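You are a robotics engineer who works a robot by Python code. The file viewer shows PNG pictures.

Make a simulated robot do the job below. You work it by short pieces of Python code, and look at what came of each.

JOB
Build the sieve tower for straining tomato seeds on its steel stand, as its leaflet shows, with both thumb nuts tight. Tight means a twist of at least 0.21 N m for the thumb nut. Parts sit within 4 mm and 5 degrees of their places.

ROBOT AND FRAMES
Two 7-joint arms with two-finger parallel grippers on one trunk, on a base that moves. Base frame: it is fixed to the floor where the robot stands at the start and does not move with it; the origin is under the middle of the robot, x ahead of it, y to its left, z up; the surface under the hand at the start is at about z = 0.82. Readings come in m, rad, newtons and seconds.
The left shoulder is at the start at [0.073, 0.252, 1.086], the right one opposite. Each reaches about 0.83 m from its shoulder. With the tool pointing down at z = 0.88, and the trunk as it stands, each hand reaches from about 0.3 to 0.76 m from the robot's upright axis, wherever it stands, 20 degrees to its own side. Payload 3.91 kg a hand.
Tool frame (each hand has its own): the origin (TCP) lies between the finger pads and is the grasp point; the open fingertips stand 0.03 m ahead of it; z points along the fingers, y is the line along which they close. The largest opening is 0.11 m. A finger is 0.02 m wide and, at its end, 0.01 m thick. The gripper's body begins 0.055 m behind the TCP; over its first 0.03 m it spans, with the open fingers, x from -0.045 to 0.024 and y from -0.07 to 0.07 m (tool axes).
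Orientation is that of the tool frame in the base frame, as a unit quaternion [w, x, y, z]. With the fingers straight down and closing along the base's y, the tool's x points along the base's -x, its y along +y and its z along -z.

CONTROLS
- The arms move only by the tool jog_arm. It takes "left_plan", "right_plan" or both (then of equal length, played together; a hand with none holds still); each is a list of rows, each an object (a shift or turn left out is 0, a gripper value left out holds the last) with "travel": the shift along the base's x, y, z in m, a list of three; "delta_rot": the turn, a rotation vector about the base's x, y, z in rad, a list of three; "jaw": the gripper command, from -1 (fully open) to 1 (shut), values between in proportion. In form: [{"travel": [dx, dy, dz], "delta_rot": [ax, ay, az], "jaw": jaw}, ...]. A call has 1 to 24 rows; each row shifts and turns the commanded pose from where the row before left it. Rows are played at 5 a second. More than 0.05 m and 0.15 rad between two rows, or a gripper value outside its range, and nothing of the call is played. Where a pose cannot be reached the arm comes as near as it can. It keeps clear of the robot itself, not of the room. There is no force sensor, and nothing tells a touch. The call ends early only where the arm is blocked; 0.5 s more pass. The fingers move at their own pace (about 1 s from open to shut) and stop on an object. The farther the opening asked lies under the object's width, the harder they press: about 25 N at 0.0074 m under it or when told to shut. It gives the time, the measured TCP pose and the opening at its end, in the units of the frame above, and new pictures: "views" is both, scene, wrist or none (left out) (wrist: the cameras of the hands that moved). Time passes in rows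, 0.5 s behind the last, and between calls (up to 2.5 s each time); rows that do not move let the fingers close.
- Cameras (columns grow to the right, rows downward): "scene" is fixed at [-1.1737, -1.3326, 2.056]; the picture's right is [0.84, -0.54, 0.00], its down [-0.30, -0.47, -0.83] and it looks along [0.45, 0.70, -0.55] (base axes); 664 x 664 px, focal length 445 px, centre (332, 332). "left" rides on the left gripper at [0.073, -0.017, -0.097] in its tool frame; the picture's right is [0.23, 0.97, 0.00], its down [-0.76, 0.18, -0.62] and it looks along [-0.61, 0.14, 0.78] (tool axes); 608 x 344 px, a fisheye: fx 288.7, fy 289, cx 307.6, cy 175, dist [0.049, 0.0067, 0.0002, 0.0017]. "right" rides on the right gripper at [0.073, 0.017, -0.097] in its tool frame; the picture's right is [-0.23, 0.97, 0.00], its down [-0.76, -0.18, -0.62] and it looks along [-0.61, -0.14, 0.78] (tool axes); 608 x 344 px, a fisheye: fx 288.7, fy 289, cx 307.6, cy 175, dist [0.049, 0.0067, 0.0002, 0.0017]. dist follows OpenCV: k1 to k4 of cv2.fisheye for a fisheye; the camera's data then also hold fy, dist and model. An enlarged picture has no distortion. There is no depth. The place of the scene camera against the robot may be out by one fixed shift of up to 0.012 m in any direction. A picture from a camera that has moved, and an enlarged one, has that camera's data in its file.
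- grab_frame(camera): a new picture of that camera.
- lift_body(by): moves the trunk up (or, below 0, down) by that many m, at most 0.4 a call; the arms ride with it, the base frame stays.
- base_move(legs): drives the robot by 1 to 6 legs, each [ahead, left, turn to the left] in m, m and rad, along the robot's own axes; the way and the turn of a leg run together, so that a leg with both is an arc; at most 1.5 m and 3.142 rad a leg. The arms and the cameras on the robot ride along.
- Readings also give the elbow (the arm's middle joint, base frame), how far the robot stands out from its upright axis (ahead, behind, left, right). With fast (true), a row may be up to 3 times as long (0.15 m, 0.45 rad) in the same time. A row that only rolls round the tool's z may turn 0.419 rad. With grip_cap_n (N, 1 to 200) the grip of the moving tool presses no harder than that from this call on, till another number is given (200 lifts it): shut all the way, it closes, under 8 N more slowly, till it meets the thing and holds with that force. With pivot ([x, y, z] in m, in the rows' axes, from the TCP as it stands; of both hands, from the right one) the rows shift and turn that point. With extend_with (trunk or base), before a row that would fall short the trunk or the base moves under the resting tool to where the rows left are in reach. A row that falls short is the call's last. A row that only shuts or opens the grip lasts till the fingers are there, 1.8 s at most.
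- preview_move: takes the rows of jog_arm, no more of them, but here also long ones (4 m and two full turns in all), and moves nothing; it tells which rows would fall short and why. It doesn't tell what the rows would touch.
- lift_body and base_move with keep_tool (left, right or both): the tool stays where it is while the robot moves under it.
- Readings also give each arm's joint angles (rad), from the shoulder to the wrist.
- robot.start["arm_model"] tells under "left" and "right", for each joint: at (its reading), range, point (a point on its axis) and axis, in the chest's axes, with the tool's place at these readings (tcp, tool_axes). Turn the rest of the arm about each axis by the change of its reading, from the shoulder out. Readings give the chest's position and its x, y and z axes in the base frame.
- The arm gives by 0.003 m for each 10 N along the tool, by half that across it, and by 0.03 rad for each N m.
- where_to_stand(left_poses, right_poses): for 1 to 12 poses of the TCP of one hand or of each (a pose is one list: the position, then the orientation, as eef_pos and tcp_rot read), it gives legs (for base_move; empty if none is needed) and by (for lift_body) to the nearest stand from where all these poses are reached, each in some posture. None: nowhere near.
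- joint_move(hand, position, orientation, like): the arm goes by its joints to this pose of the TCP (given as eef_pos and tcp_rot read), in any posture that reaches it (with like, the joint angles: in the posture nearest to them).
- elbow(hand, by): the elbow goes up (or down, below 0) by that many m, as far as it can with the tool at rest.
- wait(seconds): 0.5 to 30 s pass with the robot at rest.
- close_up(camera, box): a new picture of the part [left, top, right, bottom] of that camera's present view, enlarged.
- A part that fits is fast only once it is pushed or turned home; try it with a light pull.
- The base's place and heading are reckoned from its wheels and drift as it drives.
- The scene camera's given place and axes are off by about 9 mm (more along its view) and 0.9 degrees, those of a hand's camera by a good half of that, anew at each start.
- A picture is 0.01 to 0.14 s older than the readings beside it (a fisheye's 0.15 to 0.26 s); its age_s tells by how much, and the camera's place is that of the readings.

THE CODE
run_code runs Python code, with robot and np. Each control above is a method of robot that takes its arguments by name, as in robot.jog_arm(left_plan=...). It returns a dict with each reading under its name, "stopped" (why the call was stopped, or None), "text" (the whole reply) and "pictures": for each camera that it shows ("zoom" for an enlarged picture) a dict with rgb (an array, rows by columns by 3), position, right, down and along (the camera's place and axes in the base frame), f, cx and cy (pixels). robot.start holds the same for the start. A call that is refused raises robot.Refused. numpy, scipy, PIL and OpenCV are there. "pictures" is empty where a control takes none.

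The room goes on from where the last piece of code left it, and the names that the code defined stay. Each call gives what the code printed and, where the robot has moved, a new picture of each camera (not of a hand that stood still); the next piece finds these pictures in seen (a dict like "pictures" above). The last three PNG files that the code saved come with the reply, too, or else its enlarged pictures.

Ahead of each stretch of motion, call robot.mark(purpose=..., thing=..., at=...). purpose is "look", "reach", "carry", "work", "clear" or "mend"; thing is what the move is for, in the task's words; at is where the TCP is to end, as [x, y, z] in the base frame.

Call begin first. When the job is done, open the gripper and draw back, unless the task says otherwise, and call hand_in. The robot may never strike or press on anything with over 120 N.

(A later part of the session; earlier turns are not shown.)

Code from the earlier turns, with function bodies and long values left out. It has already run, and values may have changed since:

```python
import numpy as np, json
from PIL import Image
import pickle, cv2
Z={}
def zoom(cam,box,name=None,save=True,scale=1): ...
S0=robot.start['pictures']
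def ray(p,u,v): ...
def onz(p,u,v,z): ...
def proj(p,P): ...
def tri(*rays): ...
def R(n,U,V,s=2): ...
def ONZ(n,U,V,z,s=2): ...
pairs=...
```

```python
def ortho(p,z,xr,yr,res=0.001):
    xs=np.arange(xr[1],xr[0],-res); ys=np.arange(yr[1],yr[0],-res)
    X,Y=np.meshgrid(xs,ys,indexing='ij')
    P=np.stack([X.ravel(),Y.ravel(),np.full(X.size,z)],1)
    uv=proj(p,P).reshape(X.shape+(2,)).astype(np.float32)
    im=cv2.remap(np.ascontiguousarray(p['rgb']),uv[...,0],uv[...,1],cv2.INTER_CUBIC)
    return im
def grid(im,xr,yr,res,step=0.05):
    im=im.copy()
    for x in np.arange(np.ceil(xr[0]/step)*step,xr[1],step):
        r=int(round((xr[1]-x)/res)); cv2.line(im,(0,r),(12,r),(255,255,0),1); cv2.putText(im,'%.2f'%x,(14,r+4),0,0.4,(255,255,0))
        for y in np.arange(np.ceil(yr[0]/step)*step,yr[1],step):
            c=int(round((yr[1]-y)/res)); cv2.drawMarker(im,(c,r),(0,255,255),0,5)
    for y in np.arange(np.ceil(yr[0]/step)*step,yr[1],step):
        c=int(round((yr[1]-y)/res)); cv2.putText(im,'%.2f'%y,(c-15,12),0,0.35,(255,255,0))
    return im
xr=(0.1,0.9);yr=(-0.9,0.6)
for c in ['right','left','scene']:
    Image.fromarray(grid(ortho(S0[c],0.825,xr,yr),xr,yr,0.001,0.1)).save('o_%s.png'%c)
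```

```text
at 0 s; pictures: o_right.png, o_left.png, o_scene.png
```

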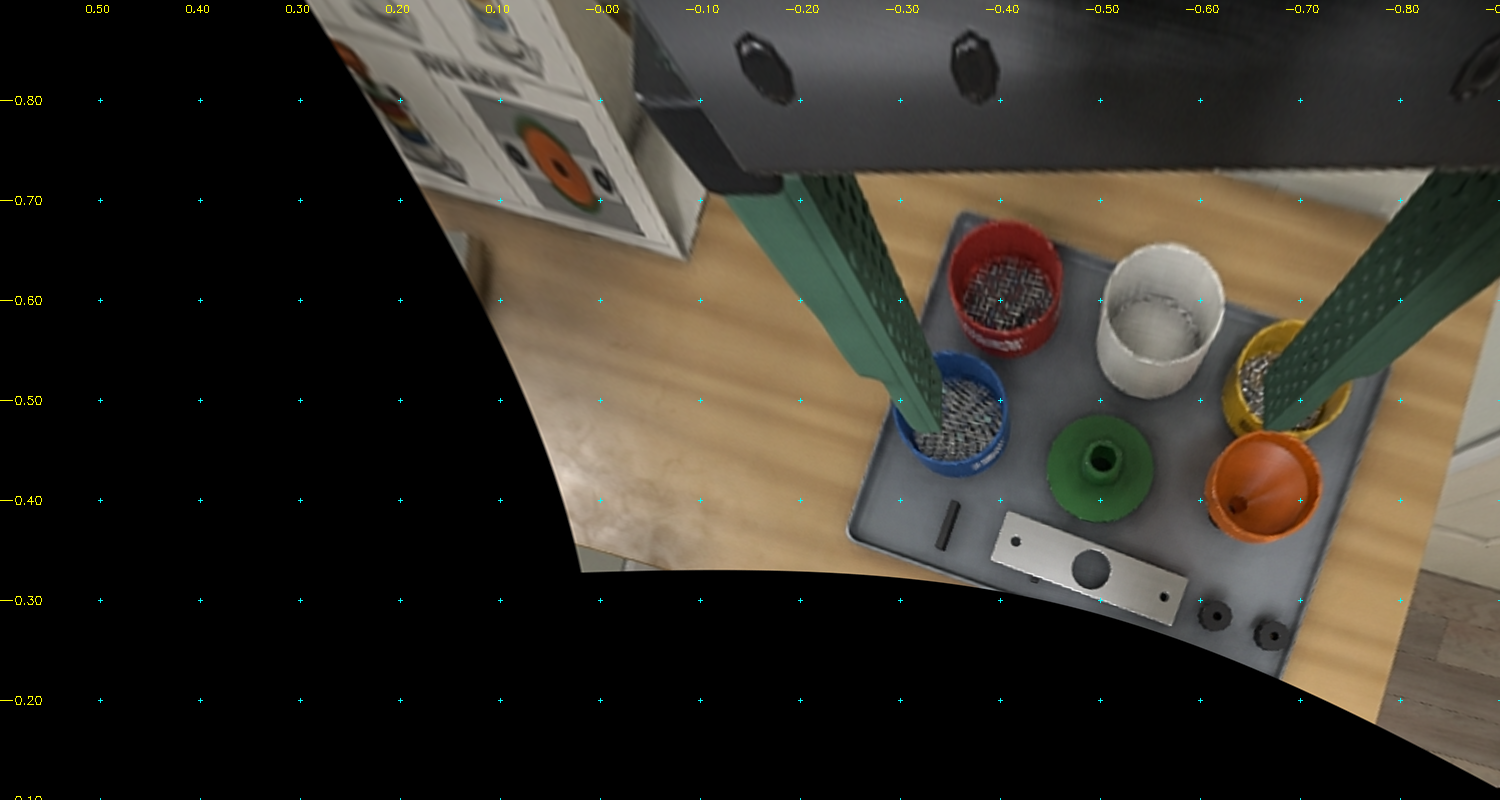

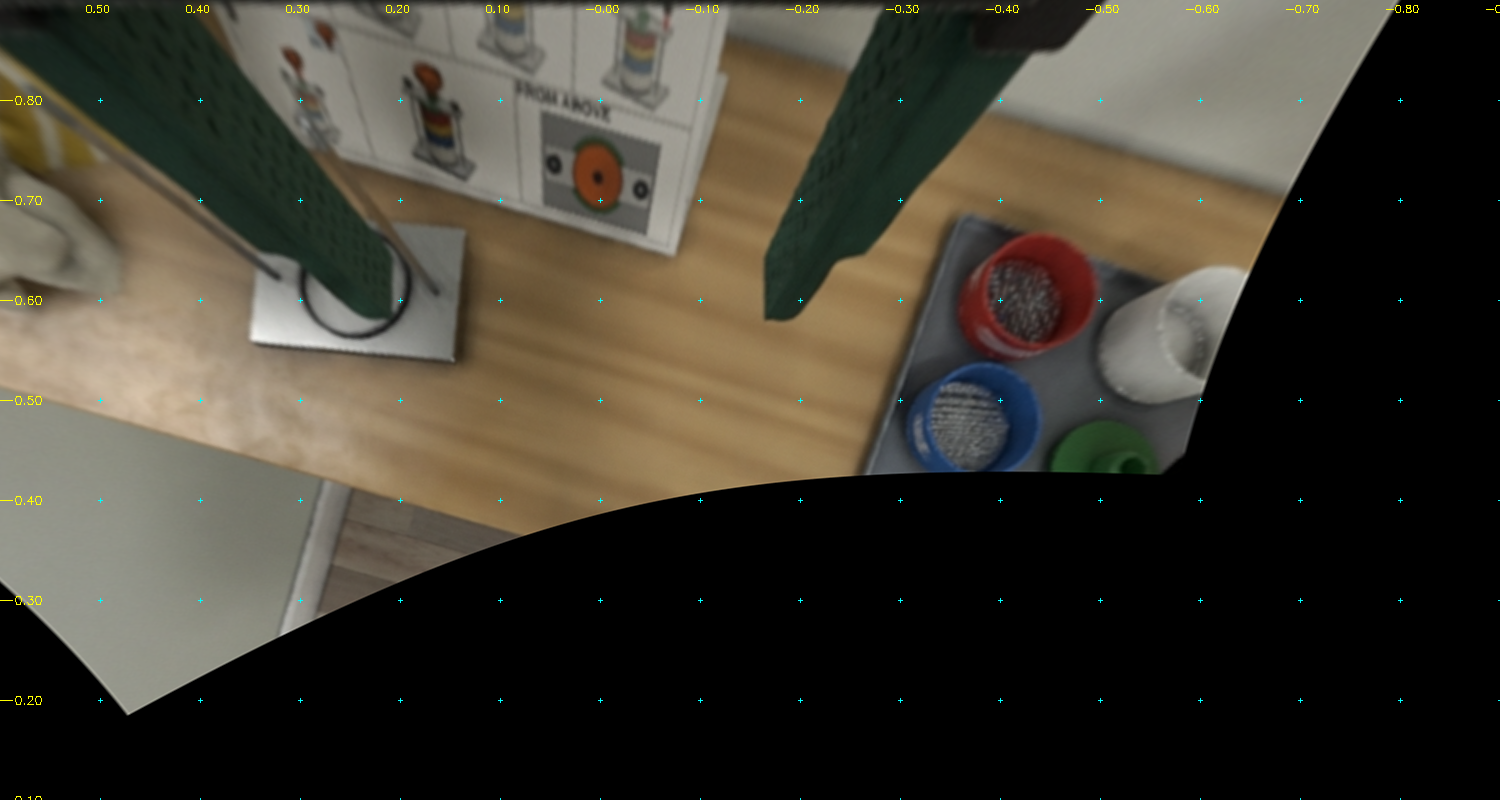

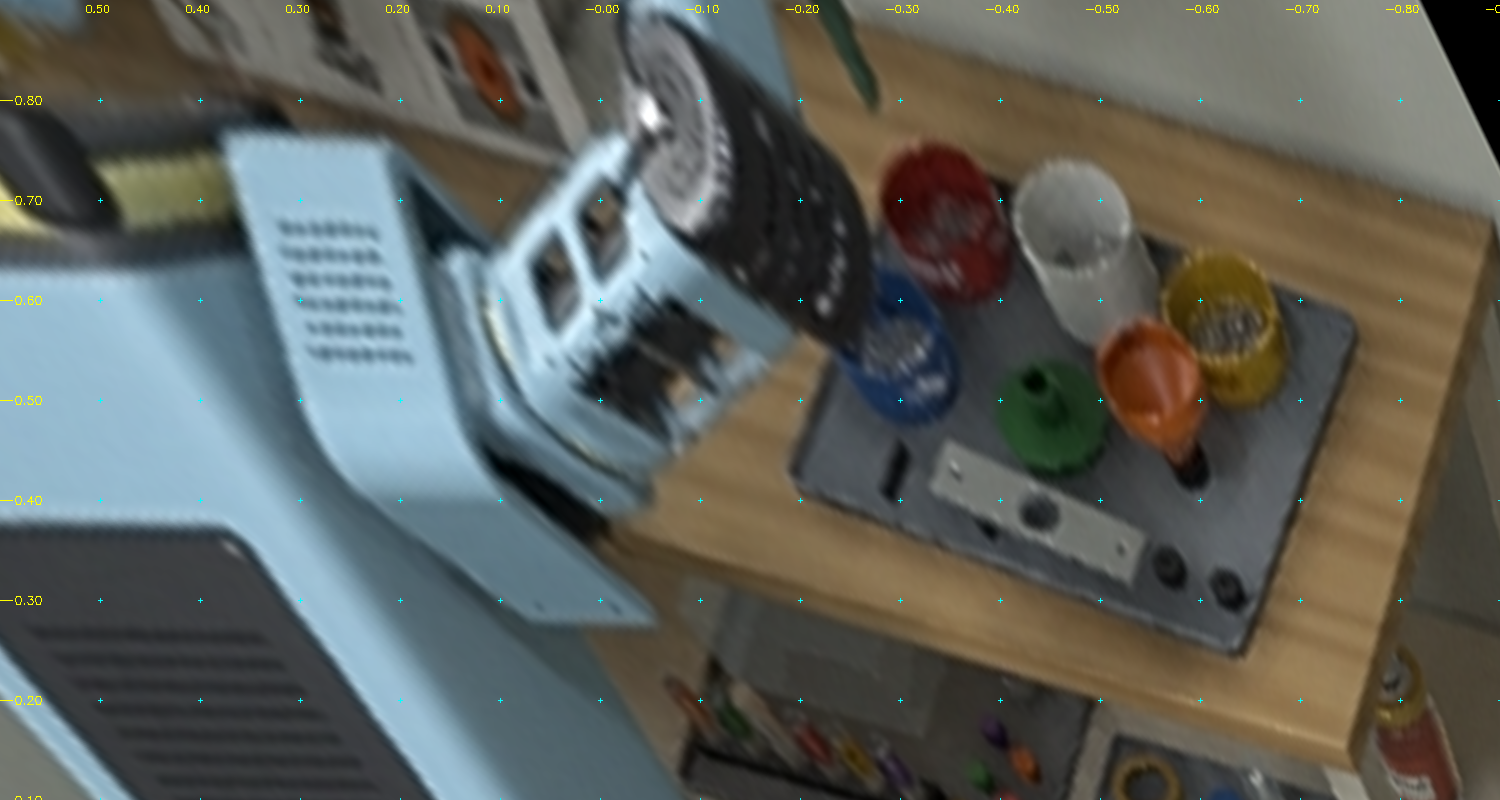

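```python
def vert_h(n,base,top,z0,s=2):
    B=ONZ(n,*base,z0,s); o,d=R(n,*top,s)
    X,e=tri((o,d),(B,np.array([0,0,1.])))
    return B,X,e
print(vert_h('l0a',(228,468),(395,935),0.832))
print(vert_h('l0a',(700,607),(1012,1088),0.832))
print(vert_h('l0a',(228,468),(372,872),0.832))
p=zoom('scene',[490,250,580,340],'s0h',scale=2)
p=zoom('left',[0,0,140,140],'l0b',scale=2)
p=zoom('scene',[330,300,480,480],'s0legs',scale=1.5)
```

```text
(array([0.6054, 0.1631, 0.832 ]), array([0.6053, 0.1631, 1.0035]), [8.742144345471859e-05, 8.742144345471624e-05])
(array([0.6199, 0.3195, 0.832 ]), array([0.62  , 0.3194, 1.0043]), [0.00013819505690931884, 0.00013819505690925782])
(array([0.6054, 0.1631, 0.832 ]), array([0.6054, 0.1631, 0.9859]), [3.255902476474966e-05, 3.255902476480434e-05])
at 0 s; pictures: s0h.png, l0b.png, s0legs.png
```

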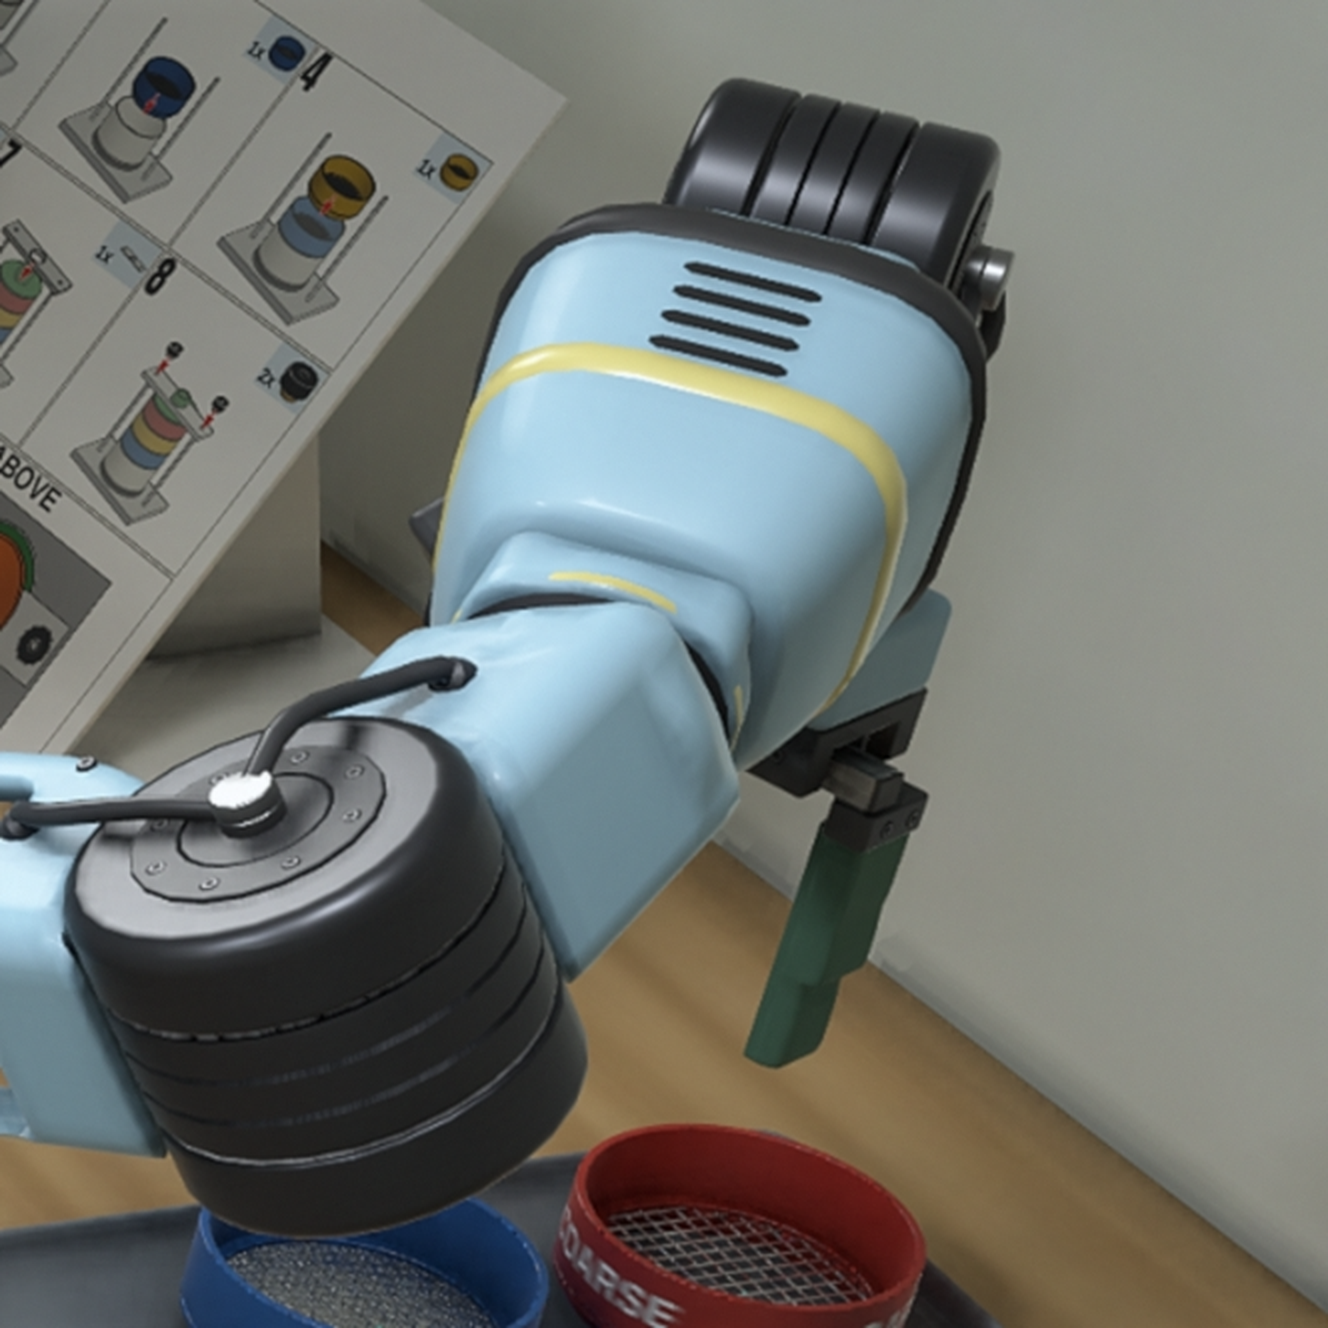

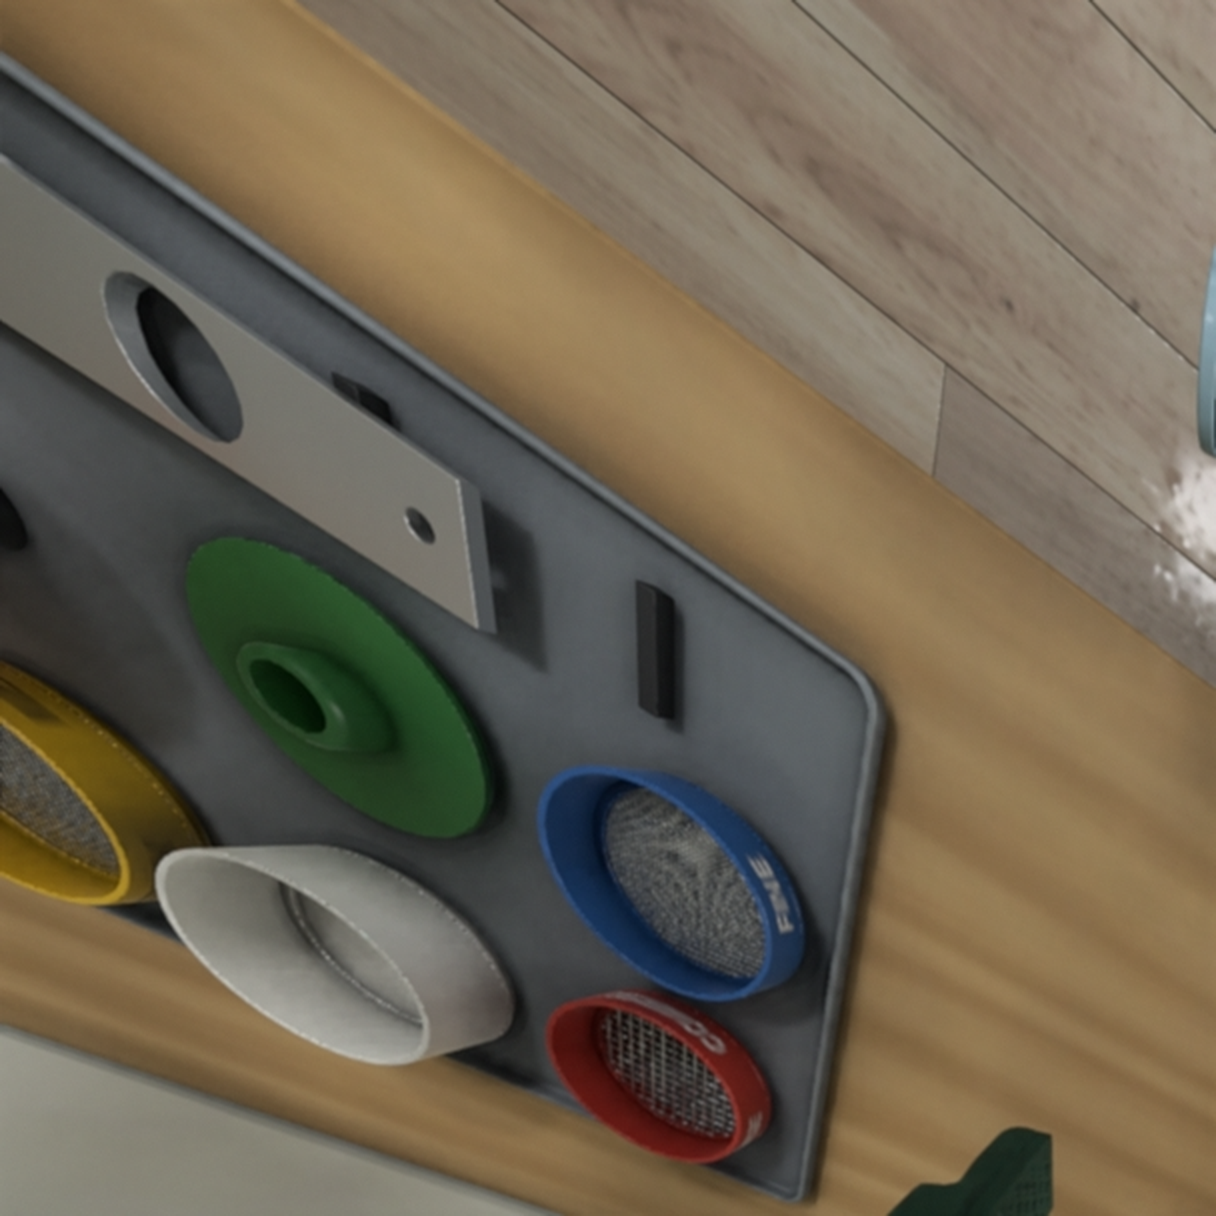

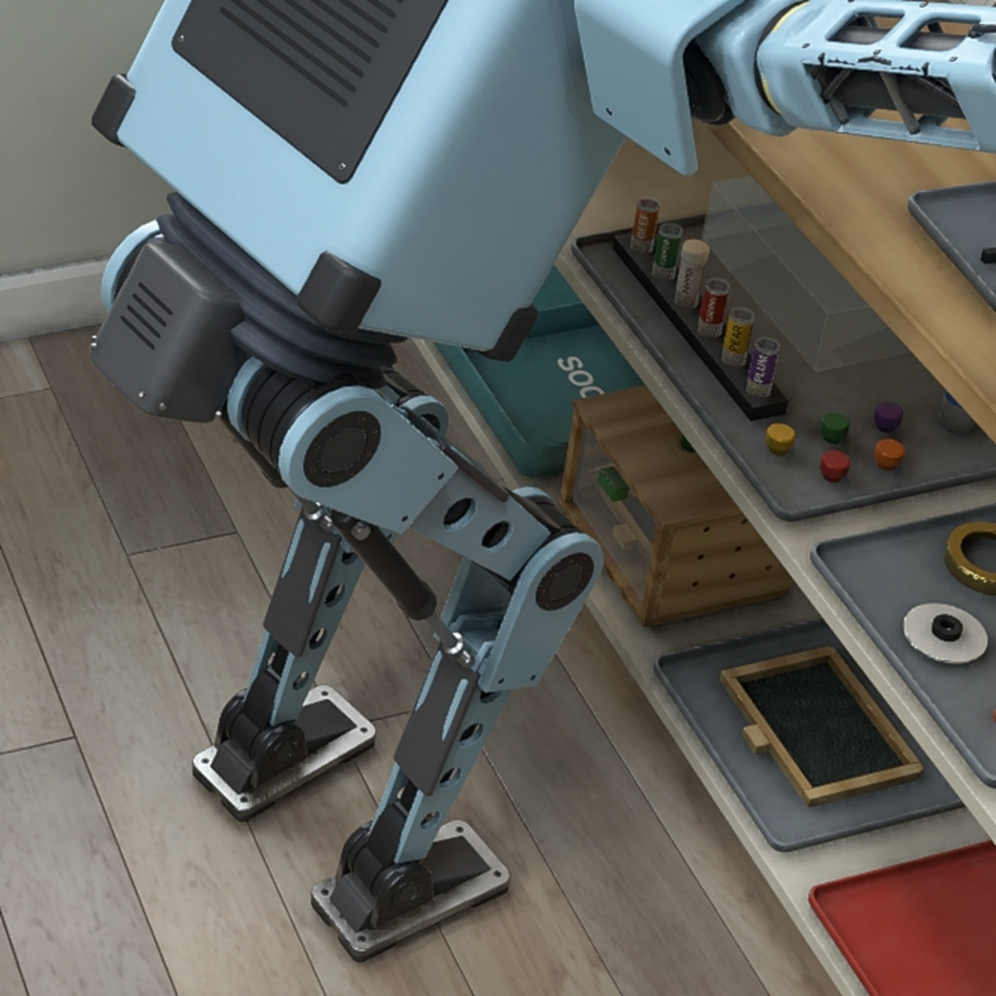

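```python
pairs={'bar c1':(('r0b',678,298),('l0b',459,479)),'bar c2':(('r0b',620,567),('l0b',477,626)),
'h+':(('r0b',564,427),('l0b',420,525)),'hc':(('r0b',178,369),('l0b',174,357)),'lid':(('r0b',257,871),('l0b',289,695)),
'pan':(('r0c',331,716),('l0b',295,955)),'red':(('r0c',893,691),('l0b',647,1082)),
'batten':(('r0b',943,291),('l0b',647,584)),'batten2':(('r0b',870,555),('l0b',648,712)),'traycorner':(('r0c',1060,825),('l0b',803,1196))}
for k,(a,b) in pairs.items():
    print(k,*tri(R(*a),R(*b)))
from scipy.spatial.transform import Rotation as Rot
from scipy.optimize import least_squares
AM=robot.start['arm_model']
def fk_chest(h,q):
    m=AM[h]; T=np.eye(4); pts=[]
    for i in range(7):
        a=np.array(m['axis'][i]);a=a/np.linalg.norm(a);p=np.array(m['point'][i])
        pts.append(T[:3,:3]@p+T[:3,3])
        Rm=Rot.from_rotvec(a*(q[i]-m['at'][i])).as_matrix()
        Ti=np.eye(4);Ti[:3,:3]=Rm;Ti[:3,3]=p-Rm@p
        T=T@Ti
    return T[:3,:3]@np.array(m['tcp'])+T[:3,3],T[:3,:3]@np.array(m['tool_axes']).T,np.array(pts)
st=robot.start
C=np.array(st['chest axes']).T;cp=np.array(st['chest position'])
for h in['left','right']:
    p,Rm,pts=fk_chest(h,st[h+'_joint angles']); print(C@p+cp,st[h+'_eef_pos']);print(C@Rm);print(pts@C.T+cp)
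R0=np.diag([-1.,1,-1])
def Rz(deg): return Rot.from_euler('z',deg,degrees=True).as_matrix()
def quat(Rm):
    q=Rot.from_matrix(Rm).as_quat(); return [float(q[3]),float(q[0]),float(q[1]),float(q[2])]
def q2R(q): return Rot.from_quat([q[1],q[2],q[3],q[0]]).as_matrix()
def pose(p,psi): return [float(x) for x in p]+quat(Rz(psi)@R0)
poses=[pose([0.51,-0.68,0.87],-15),pose([0.55,-0.55,0.88],0),pose([0.265,-0.66,0.86],-20),pose([0.612,0.241,0.88],40),pose([0.612,0.241,1.09],40),pose([0.62,0.32,1.05],40)]
r=robot.where_to_stand(right_poses=poses);print(r['text'])
```

```text
bar c1 [ 0.3355 -0.3917  0.8431] [0.002738681239583617, 0.002738681239583553]
bar c2 [ 0.3819 -0.4082  0.8444] [0.002676380918019917, 0.002676380918019836]
h+ [ 0.3532 -0.4159  0.8427] [0.002535465357377354, 0.002535465357377423]
hc [ 0.3263 -0.4883  0.8366] [0.0029534766124394616, 0.0029534766124393514]
lid [ 0.4264 -0.4971  0.855 ] [0.0022658040117890794, 0.0022658040117890426]
pan [ 0.5431 -0.5441  0.8798] [0.002278187043505747, 0.0022781870435057416]
red [ 0.5879 -0.4067  0.8584] [0.0010724836738509875, 0.0010724836738508021]
batten [ 0.3493 -0.3385  0.8286] [0.0024327801738009544, 0.002432780173801]
batten2 [ 0.3965 -0.3543  0.831 ] [0.0021071510732640322, 0.0021071510732640327]
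traycorner [ 0.6823 -0.3575  0.8255] [0.002742856614955562, 0.0027428566149556]
[ 0.4318 -0.0104  1.1528] [0.4312, -0.0101, 1.153]
[[-1.     -0.0005  0.002 ]
 [-0.0005  1.      0.0007]
 [-0.002   0.0008 -1.    ]]
[[ 0.0733  0.182   1.0859]
 [ 0.0733  0.252   1.0859]
 [ 0.1646  0.2655  1.1241]
 [ 0.3777  0.2687  1.2227]
 [ 0.4135  0.1839  1.2683]
 [ 0.4314 -0.0104  1.3428]
 [ 0.4314 -0.0104  1.2878]]
[ 0.3419 -0.4632  1.1062] [0.3426, -0.4632, 1.1054]
[[-1.0001 -0.0007  0.0018]
 [-0.0007  1.      0.0008]
 [-0.0018  0.0008 -1.0001]]
[[ 0.0733 -0.182   1.0859]
 [ 0.0733 -0.252   1.0859]
 [ 0.0609 -0.3444  1.1214]
 [ 0.0594 -0.5594  1.2161]
 [ 0.155  -0.5457  1.2516]
 [ 0.3416 -0.4634  1.2962]
 [ 0.3417 -0.4633  1.2412]]
legs: [[0.0, -0.075, 0.0], [0.0, 0.0, 1.047]]
by: 0.0
at 0 s; pictures: scene
```

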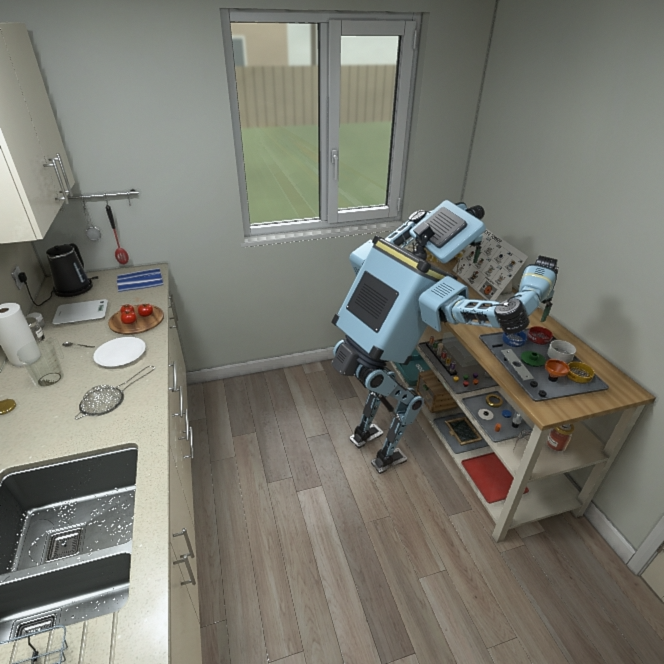

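```python
import copy
# rough scene-camera correction from known points
known=[('s0a',207,481,[0.3355,-0.3917,0.8431]),('s0a',396,453,[0.3819,-0.4082,0.8444]),('s0a',516,737,[0.3263,-0.4883,0.8366]),('s0a',846,554,[0.4264,-0.4971,0.855]),('s0b',589,218,[0.5431,-0.5441,0.8798]),('s0a',964,141,[0.5879,-0.4067,0.8584]),
('s0h',778,1066,[0.3326,-0.5282,1.0754])]
def corr(p,rv,dt=np.zeros(3)):
    q=dict(p);M=Rot.from_rotvec(rv).as_matrix()
    for k in('right','down','along'): q[k]=M@p[k]
    q['position']=p['position']+dt
    return q
def res(x):
    e=[]
    for n,U,V,P in known:
        e+=list((proj(corr(Z[n],x[:3],x[3:]),np.array(P))[0]-np.array([U/2,V/2]))/Z[n]['f']*2.2/0.003)
    return np.r_[e,x[3:]/0.012,x[:3]/0.015]
sol=least_squares(res,np.zeros(6));print(sol.x,sol.fun)
SC=sol.x
def sray(n,U,V,s): return ray(corr(Z[n],SC[:3],SC[3:]),U/s,V/s)
def ony(r_,y): o,d=r_; return o+d*(y-o[1])/d[1]
def onz_(r_,z): o,d=r_; return o+d*(z-o[2])/d[2]
for UV in[(362,945),(508,880),(243,805),(373,730)]: print('foot',onz_(sray('s0legs',*UV,1.5),0.02))
for y in(-0.13,-0.16,-0.19):
    print(y,'knee',ony(sray('s0legs',563,582,1.5),y),ony(sray('s0legs',598,560,1.5),y),'torso corner',ony(sray('s0legs',520,335,1.5),y))
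print('shelf',onz_(sray('s0legs',780,850,1.5),0.15),onz_(sray('s0legs',790,545,1.5),0.5))
print('edge',ONZ('l0b',290,0,0.82),ONZ('l0b',1215,688,0.82))
```

```text
[-0.028   0.0003  0.0076  0.0019  0.0091 -0.0094] [ 0.8581  0.139   0.8029  0.021   0.18    0.0049  0.7012  0.1088 -1.1671 -0.4285  0.3908  0.4514 -1.603  -0.1962  0.157   0.7614 -0.781  -1.8677
  0.0223  0.5057]
foot [-0.0857 -0.1537  0.02  ]
foot [ 0.0907 -0.1678  0.02  ]
foot [-0.0846  0.0544  0.02  ]
foot [0.0965 0.0661 0.02  ]
-0.13 knee [ 0.1381 -0.13    0.3852] [ 0.1811 -0.13    0.3925] torso corner [ 0.0334 -0.13    0.7307]
-0.16 knee [ 0.1052 -0.16    0.4269] [ 0.1471 -0.16    0.4341] torso corner [ 0.0031 -0.16    0.7637]
-0.19 knee [ 0.0722 -0.19    0.4687] [ 0.1131 -0.19    0.4757] torso corner [-0.0272 -0.19    0.7968]
shelf [ 0.2594 -0.3524  0.15  ] [ 0.2562 -0.2838  0.5   ]
edge [ 0.2285 -0.4059  0.82  ] [ 0.3203 -0.0796  0.82  ]
at 0 s; pictures: none, as the robot has not moved
```

```python
def chest_at(b,th):
    return Rz(th)@C, Rz(th)@np.array([0.0547,0.0019,1.0961])+np.array([b[0],b[1],0])
def ik(h,p,Rm,Cc,cpp,q0,w=0.02):
    lo=np.array(AM[h]['range'])[:,0];hi=np.array(AM[h]['range'])[:,1]
    def f(q):
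        pp,RR,_=fk_chest(h,q)
        return np.r_[(Cc@pp+cpp-p)*10,Rot.from_matrix(Cc@RR@Rm.T).as_rotvec(),w*0.1*(q-q0)]
    s=least_squares(f,np.clip(q0,lo+1e-3,hi-1e-3),bounds=(lo,hi))
    pp,RR,pts=fk_chest(h,s.x)
    return s.x,np.linalg.norm(s.fun[:3])/10,Cc@pts[3]+cpp
Cc,cpp=chest_at((0.05,0.012),40)
q=np.array(st['right_joint angles'])
for name,p,psi in[('start',[0.3426,-0.4632,1.105],0),('pan',[0.543,-0.544,0.895],-15),('yellow',[0.505,-0.67,0.87],-30),('nut',[0.265,-0.66,0.86],-40),('bar',[0.326,-0.488,0.86],-110),('mid',[0.55,-0.15,1.08],20),('st hi',[0.612,0.241,1.09],50),('st lo',[0.612,0.241,0.9],50),('rod far',[0.62,0.32,1.05],50),('rod near',[0.605,0.163,1.05],50)]:
    q,e,el=ik('right',np.array(p),Rz(psi)@R0,Cc,cpp,q); print(name,q,round(e,4),el)
```

```text
start [ 0.5421  2.5656 -1.9574  1.5556  2.8623 -1.69   -1.2091] 0.035 [ 0.3875 -0.2983  1.3498]
pan [ 0.836   2.3433 -1.7184  1.5703  2.8623 -0.7671 -0.5121] 0.0 [ 0.3814 -0.3746  1.2862]
yellow [ 1.2406  2.1496 -2.1029  1.0193  2.8617 -1.0126 -0.4876] 0.0 [ 0.3655 -0.4318  1.1983]
nut [ 1.3883  2.5656 -2.4396  1.4032  2.8389 -0.7916 -0.6731] 0.0 [ 0.2264 -0.4243  1.2455]
bar [ 0.9121  2.5656 -2.166   2.1309  2.8623 -0.3507  0.8207] 0.0032 [ 0.3091 -0.3609  1.3268]
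mid [ 0.9822  2.5656 -0.4296  2.2202  2.4227 -1.2572  0.4029] 0.0 [ 0.318  -0.3399  1.3433]
st hi [-0.6605  2.5656  1.5705  1.4002  1.842  -1.7295  0.6833] 0.0049 [ 0.5769 -0.0762  1.1937]
st lo [-0.9301  2.5594  1.4253  1.4975  1.6641 -1.4897  0.7307] 0.0 [ 0.5921 -0.0662  1.1121]
rod far [-0.766   2.5656  1.5707  1.4368  1.7403 -1.3741  0.7046] 0.0199 [ 0.5844 -0.0699  1.1641]
rod near [-0.654   2.3707  1.4998  1.6621  1.8614 -1.7387  0.7316] 0.0 [ 0.5864 -0.1392  1.1802]
at 0 s; pictures: none, as the robot has not moved
```

```python
lo=np.array(AM['right']['range'])[:,0];hi=np.array(AM['right']['range'])[:,1]
rng=np.random.default_rng(0)
def best_margin(h,p,Rm,Cc,cpp,q0,wt=1):
    lo=np.array(AM[h]['range'])[:,0];hi=np.array(AM[h]['range'])[:,1]
    def f(q):
        pp,RR,_=fk_chest(h,q)
        u=(q-(lo+hi)/2)/((hi-lo)/2)
        return np.r_[(Cc@pp+cpp-p)*10,Rot.from_matrix(Cc@RR@Rm.T).as_rotvec(),0.03*u[:6]**4]
    s=least_squares(f,np.clip(q0,lo+1e-3,hi-1e-3),bounds=(lo,hi),max_nfev=60)
    pp,RR,pts=fk_chest(h,s.x)
    return s.x,np.linalg.norm(s.fun[:3])/10,Cc@pts[3]+cpp
T=[('start',[0.3426,-0.4632,1.105],0),('pan',[0.543,-0.544,0.895],-15),('yellow',[0.505,-0.67,0.87],-30),('nut',[0.265,-0.66,0.86],-40),('bar',[0.326,-0.488,0.86],-110),('mid',[0.55,-0.15,1.08],20),('st hi',[0.612,0.241,1.09],50),('st lo',[0.612,0.241,0.9],50),('rod far',[0.62,0.32,1.05],50),('rod near',[0.605,0.163,1.05],50)]
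for b,th in[((0.05,0.012),40),((0.05,0.04),25),((0.02,-0.05),55)]:
    Cc,cpp=chest_at(b,th);print(b,th)
    for name,p,psi in T:
        q,e,el=best_margin('right',np.array(p),Rz(psi)@R0,Cc,cpp,np.array([1.0,1.3,0,1.4,1.5,-1.5,0.4])); print('  %-8s'%name,q.round(2),round(e,4),el.round(3))
```

```text
(0.05, 0.012) 40
  start    [-1.15  0.17  2.2   2.01  1.97 -2.01 -0.13] 0.0014 [ 0.073 -0.401  1.141]
  pan      [ 1.59  2.41 -1.65  1.57  1.98 -1.16  0.02] 0.0 [ 0.271 -0.449  1.196]
  yellow   [-0.86  1.27  1.52  0.03  1.46 -1.74 -0.61] 0.0117 [ 0.424 -0.428  1.073]
  nut      [ 1.28  2.44 -2.56  1.4   0.04  0.77  2.24] 0.0 [ 0.271 -0.425  1.25 ]
  bar      [ 0.91  2.57 -2.17  2.13  2.86 -0.35  0.82] 0.0032 [ 0.309 -0.361  1.327]
  mid      [ 1.21  2.16 -0.33  2.22  2.18 -1.6   0.71] 0.0 [ 0.38  -0.406  1.242]
  st hi    [ 2.56  0.5  -1.72  1.3   1.93 -1.75  0.63] 0.0 [ 0.564 -0.057  1.216]
  st lo    [ 2.2   0.58 -1.7   1.5   1.65 -1.5   0.73] 0.0 [ 0.592 -0.066  1.109]
  rod far  [ 2.45  0.25 -1.73  0.96  1.88 -1.7   0.53] 0.0 [0.54  0.026 1.191]
  rod near [ 2.51  0.77 -1.68  1.66  1.88 -1.72  0.73] 0.0 [ 0.585 -0.14   1.186]
(0.05, 0.04) 25
  start    [ 1.93  2.57 -0.89  2.02  2.   -2.01  0.04] 0.0029 [ 0.071 -0.448  1.153]
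  pan      [ 1.54  2.07 -1.37  1.53  1.85 -1.29  0.14] 0.0 [ 0.251 -0.48   1.162]
  yellow   [ 1.74  1.98 -1.6   1.02  1.9  -1.33 -0.04] 0.0 [ 0.266 -0.485  1.123]
  nut      [ 1.42  2.47 -1.99  1.51  2.35 -0.87 -0.25] 0.0 [ 0.139 -0.445  1.232]
  bar      [ 1.    2.55 -1.76  2.18  2.25 -0.46  1.45] 0.0001 [ 0.199 -0.397  1.316]
  mid      [ 2.55  1.34 -1.45  2.08  1.95 -1.99  0.91] 0.0 [ 0.44  -0.404  1.134]
  st hi    [ 2.52  0.14 -1.7   1.    1.96 -1.74  0.43] 0.0 [ 0.506 -0.042  1.218]
  st lo    [ 2.19  0.23 -1.69  1.23  1.68 -1.5   0.56] 0.0 [ 0.54  -0.058  1.109]
  rod far  [ 2.39 -0.23 -1.63  0.4   1.8  -1.77  0.21] 0.0002 [0.453 0.068 1.172]
  rod near [ 2.49  0.43 -1.68  1.43  1.9  -1.67  0.56] 0.0 [ 0.534 -0.135  1.2  ]
(0.02, -0.05) 55
  start    [-1.15 -0.09  2.17  2.01  1.97 -2.01 -0.12] 0.0014 [ 0.073 -0.401  1.142]
  pan      [ 1.3   2.54 -1.96  1.58  2.45 -0.87 -0.23] 0.0001 [ 0.332 -0.409  1.265]
  yellow   [ 1.73  2.5  -2.08  1.03  2.26 -1.16 -0.22] 0.0001 [ 0.309 -0.456  1.165]
  nut      [-0.72  1.27 -1.88  1.41  1.66  1.56  1.53] 0.0 [ 0.449 -0.412  1.055]
  bar      [ 0.94  2.57 -2.4   2.16  2.86 -0.29  0.9 ] 0.0057 [ 0.357 -0.351  1.324]
  mid      [ 1.51  2.27 -0.63  2.22  2.15 -1.69  0.77] 0.0 [ 0.396 -0.412  1.218]
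  st hi    [ 2.58  0.74 -1.76  1.3   1.87 -1.8   0.65] 0.0 [ 0.569 -0.055  1.202]
  st lo    [ 2.19  0.84 -1.68  1.49  1.63 -1.53  0.73] 0.0 [ 0.593 -0.067  1.102]
  rod far  [ 2.46  0.5  -1.77  0.95  1.84 -1.72  0.53] 0.0 [0.542 0.026 1.185]
  rod near [ 2.53  1.01 -1.68  1.66  1.82 -1.79  0.75] 0.0 [ 0.591 -0.136  1.165]
at 0 s; pictures: none, as the robot has not moved
```

```python
def rows_from(poses,p0,R_0):
    rows=[]
    for p,Rm in poses:
        rows.append({'travel':[float(x) for x in (p-p0)],'delta_rot':[float(x) for x in Rot.from_matrix(Rm@R_0.T).as_rotvec()]});p0=p;R_0=Rm
    return rows
def test(b,th,seq):
    M=Rz(th).T
    ps=[(M@(np.array(p)-np.array([b[0],b[1],0])),M@Rz(psi)@R0) for p,psi in seq]
    r=robot.preview_move(right_plan=rows_from(ps,np.array(st['right_eef_pos']),q2R(st['right_tcp_rot'])))
    return r['text']
mid=([0.55,-0.15,1.07],20)
hi_=([0.612,0.241,1.09],50)
seqs={'pan':[([0.543,-0.544,0.98],-15),([0.543,-0.544,0.895],-15),([0.543,-0.544,0.97],-15),mid,hi_,([0.612,0.241,0.9],50),hi_,mid,([0.505,-0.67,0.97],-30),([0.505,-0.67,0.87],-30),([0.505,-0.67,0.97],-30),mid,hi_],
'nut':[([0.543,-0.544,0.98],-15),mid,hi_,mid,([0.27,-0.655,0.97],-40),([0.27,-0.655,0.86],-40),([0.27,-0.655,0.95],-40),mid,([0.62,0.32,1.08],50),([0.62,0.32,1.02],50)],
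'bar':[([0.543,-0.544,0.98],-15),mid,hi_,mid,([0.326,-0.488,0.97],-110),([0.326,-0.488,0.86],-110),([0.326,-0.488,0.95],-110),mid,([0.612,0.241,1.06],85),([0.612,0.241,1.01],85)]}
for b,th in[((0.06,0.03),32),((0.05,0.012),40)]:
    for k,s in seqs.items(): print(b,th,k,test(b,th,s))
```

```text
(0.06, 0.03) 32 pan right hand would fall short: row 5, 6, 7, 8, 9, 13 (row 5: joint 2 at its end (1 is at the shoulder); short by 0.077 m and 0.105 rad; another posture of the arm reaches the last pose; with extend_with the robot looks for a place from which the rows are in reach)
(0.06, 0.03) 32 nut right hand would fall short: row 3, 4, 5, 6, 7, 8, 9, 10 (row 3: joint 2 at its end (1 is at the shoulder); short by 0.076 m and 0.105 rad; another posture of the arm reaches the last pose; with extend_with the robot looks for a place from which the rows are in reach)
(0.06, 0.03) 32 bar right hand would fall short: row 3, 4, 5, 6, 7, 8, 9, 10 (row 3: joint 2 at its end (1 is at the shoulder); short by 0.076 m and 0.105 rad; another posture of the arm reaches the last pose; with extend_with the robot looks for a place from which the rows are in reach)
(0.05, 0.012) 40 pan right hand would fall short: row 5, 6, 7, 8, 13 (row 5: joint 2 at its end (1 is at the shoulder); short by 0.025 m and 0.035 rad; another posture of the arm reaches the last pose; with extend_with the robot looks for a place from which the rows are in reach)
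(0.05, 0.012) 40 nut right hand would fall short: row 3, 4, 5, 6, 7, 8, 9, 10 (row 3: joint 2 at its end (1 is at the shoulder); short by 0.024 m and 0.035 rad; another posture of the arm reaches the last pose; with extend_with the robot looks for a place from which the rows are in reach)
(0.05, 0.012) 40 bar right hand would fall short: row 3, 4, 5, 6, 7, 8, 9, 10 (row 3: joint 2 at its end (1 is at the shoulder); short by 0.024 m and 0.035 rad; another posture of the arm reaches the last pose; with extend_with the robot looks for a place from which the rows are in reach)
at 0 s; pictures: scene
```

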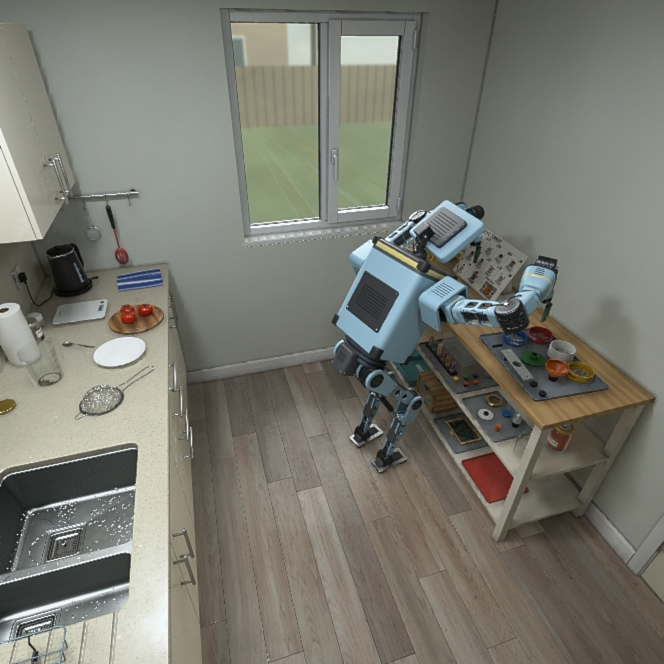

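```python
import re,time
mid=([0.56,-0.15,1.02],20)
def S(z,psi=50): return ([0.612,0.241,z],psi)
seqs={'pan':[([0.543,-0.544,0.98],-15),([0.543,-0.544,0.895],-15),([0.543,-0.544,0.97],-15),mid,S(1.0),S(0.9),S(1.0),mid,([0.505,-0.67,0.95],-30),([0.505,-0.67,0.87],-30),([0.505,-0.67,0.95],-30),mid,S(1.09)],
'nut':[([0.543,-0.544,0.98],-15),mid,S(1.02),mid,([0.27,-0.655,0.95],-40),([0.27,-0.655,0.86],-40),([0.27,-0.655,0.95],-40),mid,([0.62,0.32,1.06],50),([0.62,0.32,1.02],50)],
'bar':[([0.543,-0.544,0.98],-15),mid,S(1.02),mid,([0.326,-0.488,0.95],-100),([0.326,-0.488,0.86],-100),([0.326,-0.488,0.95],-100),mid,S(1.05,85),S(1.0,85)]}
t0=time.time()
for b,th in[((0.05,0.012),45),((0.05,0.03),42),((0.04,0.01),50),((0.03,0.0),55),((0.03,-0.04),55),((0.02,-0.03),60)]:
    for k,s in seqs.items(): print(b,th,k,test(b,th,s)[:150])
print(time.time()-t0)
```

```text
(0.05, 0.012) 45 pan every row is in reach
(0.05, 0.012) 45 nut right hand would fall short: row 5, 6, 7, 8 (row 5: joint 2, 6 at its end (1 is at the shoulder); short by 0.414 m and 0.733 rad; another posture of t
(0.05, 0.012) 45 bar right hand would fall short: row 5, 6, 7, 8 (row 5: joint 2, 6 at its end (1 is at the shoulder); short by 0.252 m and 1.274 rad; another posture of t
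(0.05, 0.03) 42 pan every row is in reach
(0.05, 0.03) 42 nut right hand would fall short: row 9, 10 (row 9: joint 2 at its end (1 is at the shoulder); short by 0.057 m and 0.07 rad; another posture of the arm re
(0.05, 0.03) 42 bar every row is in reach
(0.04, 0.01) 50 pan right hand would fall short: row 4, 9, 10, 11, 12 (row 4: joint 2, 6 at its end (1 is at the shoulder); short by 0.349 m and 0.524 rad; another postur
(0.04, 0.01) 50 nut right hand would fall short: row 2, 5, 6, 7, 8 (row 2: joint 2, 6 at its end (1 is at the shoulder); short by 0.322 m and 0.489 rad; another posture o
(0.04, 0.01) 50 bar right hand would fall short: row 2, 5, 6, 7, 8 (row 2: joint 2, 6 at its end (1 is at the shoulder); short by 0.322 m and 0.489 rad; another posture o
(0.03, 0.0) 55 pan right hand would fall short: row 1, 2, 3, 4, 9, 10, 11, 12 (row 1: joint 2, 6 at its end (1 is at the shoulder); short by 0.2 m and 0.419 rad; another
(0.03, 0.0) 55 nut right hand would fall short: row 1, 2, 5, 6, 7, 8 (row 1: joint 2, 6 at its end (1 is at the shoulder); short by 0.2 m and 0.419 rad; another posture 
(0.03, 0.0) 55 bar right hand would fall short: row 1, 2, 5, 6, 7, 8 (row 1: joint 2, 6 at its end (1 is at the shoulder); short by 0.2 m and 0.419 rad; another posture 
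(0.03, -0.04) 55 pan right hand would fall short: row 1, 2, 3, 4, 9, 10, 11, 12 (row 1: joint 2, 6 at its end (1 is at the shoulder); short by 0.167 m and 0.384 rad; anoth
(0.03, -0.04) 55 nut right hand would fall short: row 1, 2, 5, 6, 7, 8 (row 1: joint 2, 6 at its end (1 is at the shoulder); short by 0.167 m and 0.384 rad; another postur
(0.03, -0.04) 55 bar right hand would fall short: row 1, 2, 5, 6, 7, 8 (row 1: joint 2, 6 at its end (1 is at the shoulder); short by 0.167 m and 0.384 rad; another postur
(0.02, -0.03) 60 pan right hand would fall short: row 1, 2, 3, 4, 9, 10, 11, 12 (row 1: joint 2, 6 at its end (1 is at the shoulder); short by 0.258 m and 0.559 rad; anoth
(0.02, -0.03) 60 nut right hand would fall short: row 1, 2, 5, 6, 7, 8 (row 1: joint 2, 6 at its end (1 is at the shoulder); short by 0.258 m and 0.559 rad; another postur
(0.02, -0.03) 60 bar right hand would fall short: row 1, 2, 5, 6, 7, 8 (row 1: joint 2, 6 at its end (1 is at the shoulder); short by 0.258 m and 0.559 rad; another postur
24.48186421394348
at 0 s; pictures: scene
```

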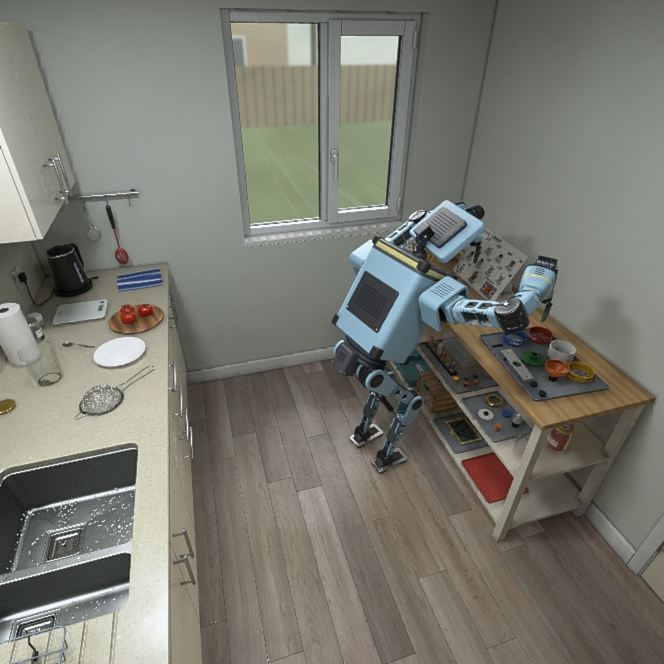

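```python
def test2(b,th,seq,pitch=0.0,co=(0.0,0,1.26),pre=True):
    Cn=Rot.from_euler('y',pitch).as_matrix()
    def tf(p,Rm,b,th):
        pc=Cn.T@(Rz(th).T@(np.array(p)-np.array([b[0],b[1],0]))-np.array(co))
        return C@pc+cp, C@Cn.T@Rz(th).T@Rm
    ps=[tf(st['right_eef_pos'],R0,(0,0),0)] if pre else []
    ps+=[tf(p,Rz(psi)@R0,b,th) for p,psi in seq]
    r=robot.preview_move(right_plan=rows_from(ps,np.array(st['right_eef_pos']),q2R(st['right_tcp_rot'])))
    return r['text']
for b,th in[((0.12,0.02),30),((0.11,0.0),40),((0.09,-0.02),50),((0.14,0.05),20)]:
    for k,s in seqs.items(): print(b,th,k,test2(b,th,s)[:170])
```

```text
(0.12, 0.02) 30 pan every row is in reach
(0.12, 0.02) 30 nut right hand would fall short: row 6, 9 (row 6: joint 4 at its end (1 is at the shoulder); short by 0.485 m and 0.873 rad; another posture of the arm reaches the last pose;
(0.12, 0.02) 30 bar right hand would fall short: row 6, 9, 10, 11 (row 6: joint 4 at its end (1 is at the shoulder); short by 0.327 m and 1.641 rad; another posture of the arm reaches the la
(0.11, 0.0) 40 pan every row is in reach
(0.11, 0.0) 40 nut right hand would fall short: row 6, 7, 9, 10, 11 (row 6: joint 4 at its end (1 is at the shoulder); short by 0.547 m and 0.977 rad; another posture of the arm reaches the
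(0.11, 0.0) 40 bar right hand would fall short: row 6, 7, 8, 9 (row 6: joint 4 at its end (1 is at the shoulder); short by 0.378 m and 1.902 rad; another posture of the arm reaches the last
Traceback (most recent call last):
  File "code14", line 11, in <module>
    for k,s in seqs.items(): print(b,th,k,test2(b,th,s)[:170])
                                          ~~~~~^^^^^^^^
  File "code14", line 8, in test2
    r=robot.preview_move(right_plan=rows_from(ps,np.array(st['right_eef_pos']),q2R(st['right_tcp_rot'])))
Refused: row 14 goes too far
at 0 s; pictures: scene
```

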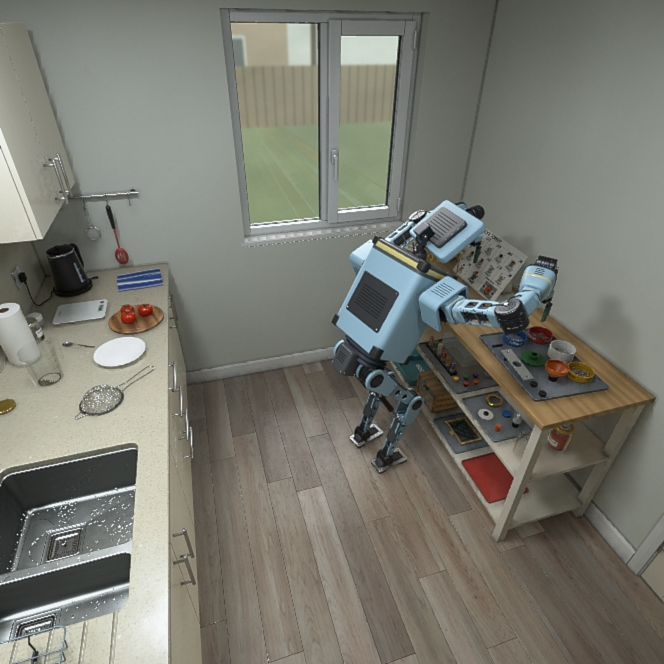

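```python
mid=([0.58,-0.14,1.0],15); m2=([0.52,-0.42,0.97],-20); m1=([0.58,0.08,1.02],40)
seqs={'pan':[([0.543,-0.544,0.98],-15),([0.543,-0.544,0.895],-15),mid,S(1.0),S(0.9),S(1.0),mid,([0.505,-0.67,0.87],-30),mid,S(1.09)],
'nut':[m2,mid,S(1.02),mid,m2,([0.27,-0.655,0.94],-40),([0.27,-0.655,0.86],-40),([0.27,-0.655,0.94],-40),m2,mid,([0.62,0.32,1.06],50),([0.62,0.32,1.02],50)],
'bar':[m2,mid,S(1.02),mid,m2,([0.326,-0.488,0.93],-100),([0.326,-0.488,0.86],-100),([0.326,-0.488,0.93],-100),m2,mid,S(1.05,85),S(1.0,85)]}
def short(t): return re.sub(r'\(1 is at the shoulder\)|right hand would fall short','',t)[:100]
for b,th in[((0.12,0.02),30),((0.11,0.0),40),((0.14,0.05),20),((0.09,-0.02),45)]:
    for k,s in seqs.items():
        try: print('UP',b,th,k,short(test2(b,th,s)))
        except Exception as e: print(e)
for b,th in[((0.05,0.012),45),((0.05,0.03),45),((0.04,0.03),50),((0.06,0.05),42)]:
    for k,s in seqs.items(): print('NOW',b,th,k,short(test(b,th,s)))
```

```text
UP (0.12, 0.02) 30 pan every row is in reach
UP (0.12, 0.02) 30 nut every row is in reach
UP (0.12, 0.02) 30 bar every row is in reach
UP (0.11, 0.0) 40 pan every row is in reach
UP (0.11, 0.0) 40 nut : row 8, 9, 12, 13 (row 8: joint 2, 3 at its end ; short by 0.076 m and 0.0 rad; another posture of 
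UP (0.11, 0.0) 40 bar every row is in reach
UP (0.14, 0.05) 20 pan every row is in reach
UP (0.14, 0.05) 20 nut every row is in reach
UP (0.14, 0.05) 20 bar every row is in reach
UP (0.09, -0.02) 45 pan every row is in reach
UP (0.09, -0.02) 45 nut : row 7, 8, 9, 12, 13 (row 7: joint 2, 3 at its end ; short by 0.045 m and 0.052 rad; another postur
UP (0.09, -0.02) 45 bar : row 11, 12, 13 (row 11: joint 2 at its end ; short by 0.097 m and 0.209 rad; another posture of th
NOW (0.05, 0.012) 45 pan : row 8, 9 (row 8: joint 2, 6 at its end ; short by 0.229 m and 0.332 rad; another posture of the ar
NOW (0.05, 0.012) 45 nut : row 1, 6, 7, 8, 9 (row 1: joint 2, 6 at its end ; short by 0.008 m and 0.017 rad; another posture 
NOW (0.05, 0.012) 45 bar : row 1, 6, 7, 8, 9 (row 1: joint 2, 6 at its end ; short by 0.008 m and 0.017 rad; another posture 
NOW (0.05, 0.03) 45 pan every row is in reach
NOW (0.05, 0.03) 45 nut : row 1, 6, 7, 8, 9 (row 1: joint 2, 6 at its end ; short by 0.012 m and 0.035 rad; another posture 
NOW (0.05, 0.03) 45 bar : row 1, 6, 7, 8, 9 (row 1: joint 2, 6 at its end ; short by 0.012 m and 0.035 rad; another posture 
NOW (0.04, 0.03) 50 pan : row 3, 8, 9 (row 3: joint 2, 6 at its end ; short by 0.38 m and 0.489 rad; another posture of the 
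NOW (0.04, 0.03) 50 nut : row 1, 2, 5, 6, 7, 8, 9, 10 (row 1: joint 2, 6 at its end ; short by 0.088 m and 0.244 rad; anothe
NOW (0.04, 0.03) 50 bar : row 1, 2, 5, 6, 7, 8, 9, 10 (row 1: joint 2, 6 at its end ; short by 0.088 m and 0.244 rad; anothe
NOW (0.06, 0.05) 42 pan every row is in reach
NOW (0.06, 0.05) 42 nut : row 6, 7, 8, 9 (row 6: joint 2, 6 at its end ; short by 0.328 m and 0.332 rad; another posture of 
NOW (0.06, 0.05) 42 bar : row 6, 7, 8, 9 (row 6: joint 2, 6 at its end ; short by 0.198 m and 1.309 rad; another posture of
at 0 s; pictures: scene
```

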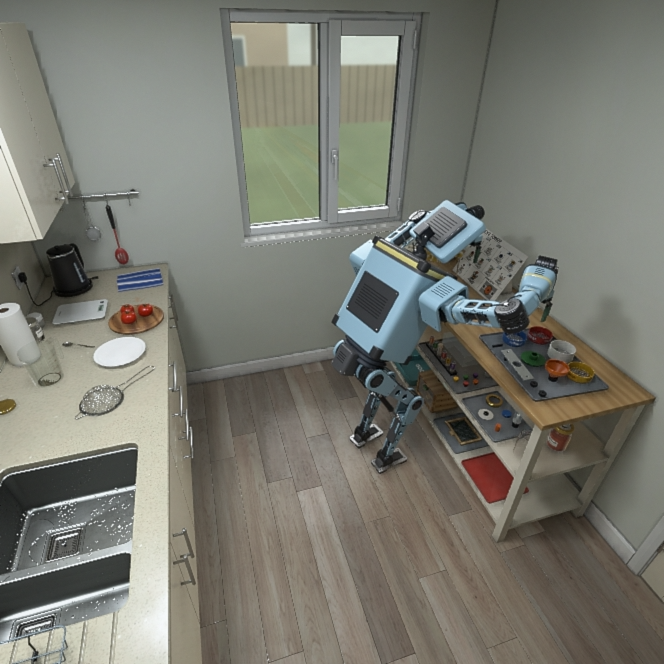

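```python
robot.mark(purpose='reach',thing='pan (stance from which tray and stand are in reach)',at=[0.3426,-0.4632,1.105])
r=robot.lift_body(by=0.16,keep_tool='both');print(r['text']);last=r
```

```text
t: 4.0
left_eef_pos: [0.4336, -0.0105, 1.1508]
left_tcp_rot: [-0.001, 0.0, 1.0, 0.0]
left_grip_width: 0.11
left_joint angles: [1.916, 0.178, -1.569, 1.513, -1.375, 1.618, -1.801]
left_elbow: [0.3309, 0.2794, 1.3223]
right_eef_pos: [0.3419, -0.4643, 1.1053]
right_tcp_rot: [-0.001, 0.001, 1.0, 0.0]
right_grip_width: 0.1099
right_joint angles: [-0.065, 1.845, 0.147, 1.997, 1.789, -1.398, 0.457]
right_elbow: [0.0613, -0.5698, 1.3407]
trunk travel left (down, up): [-0.51, 0.004]
robot x, y, heading: [0.0014, -0.0019, 0.003]
stands out: [0.478, 0.28, 0.339, 0.645]
chest position: [-0.0115, -0.0008, 1.2583]
chest axes: [[0.9893, 0.0, -0.1461], [0.0, 1.0, 0.0], [0.1461, 0.0, 0.9893]]
at 4 s; pictures: scene
```

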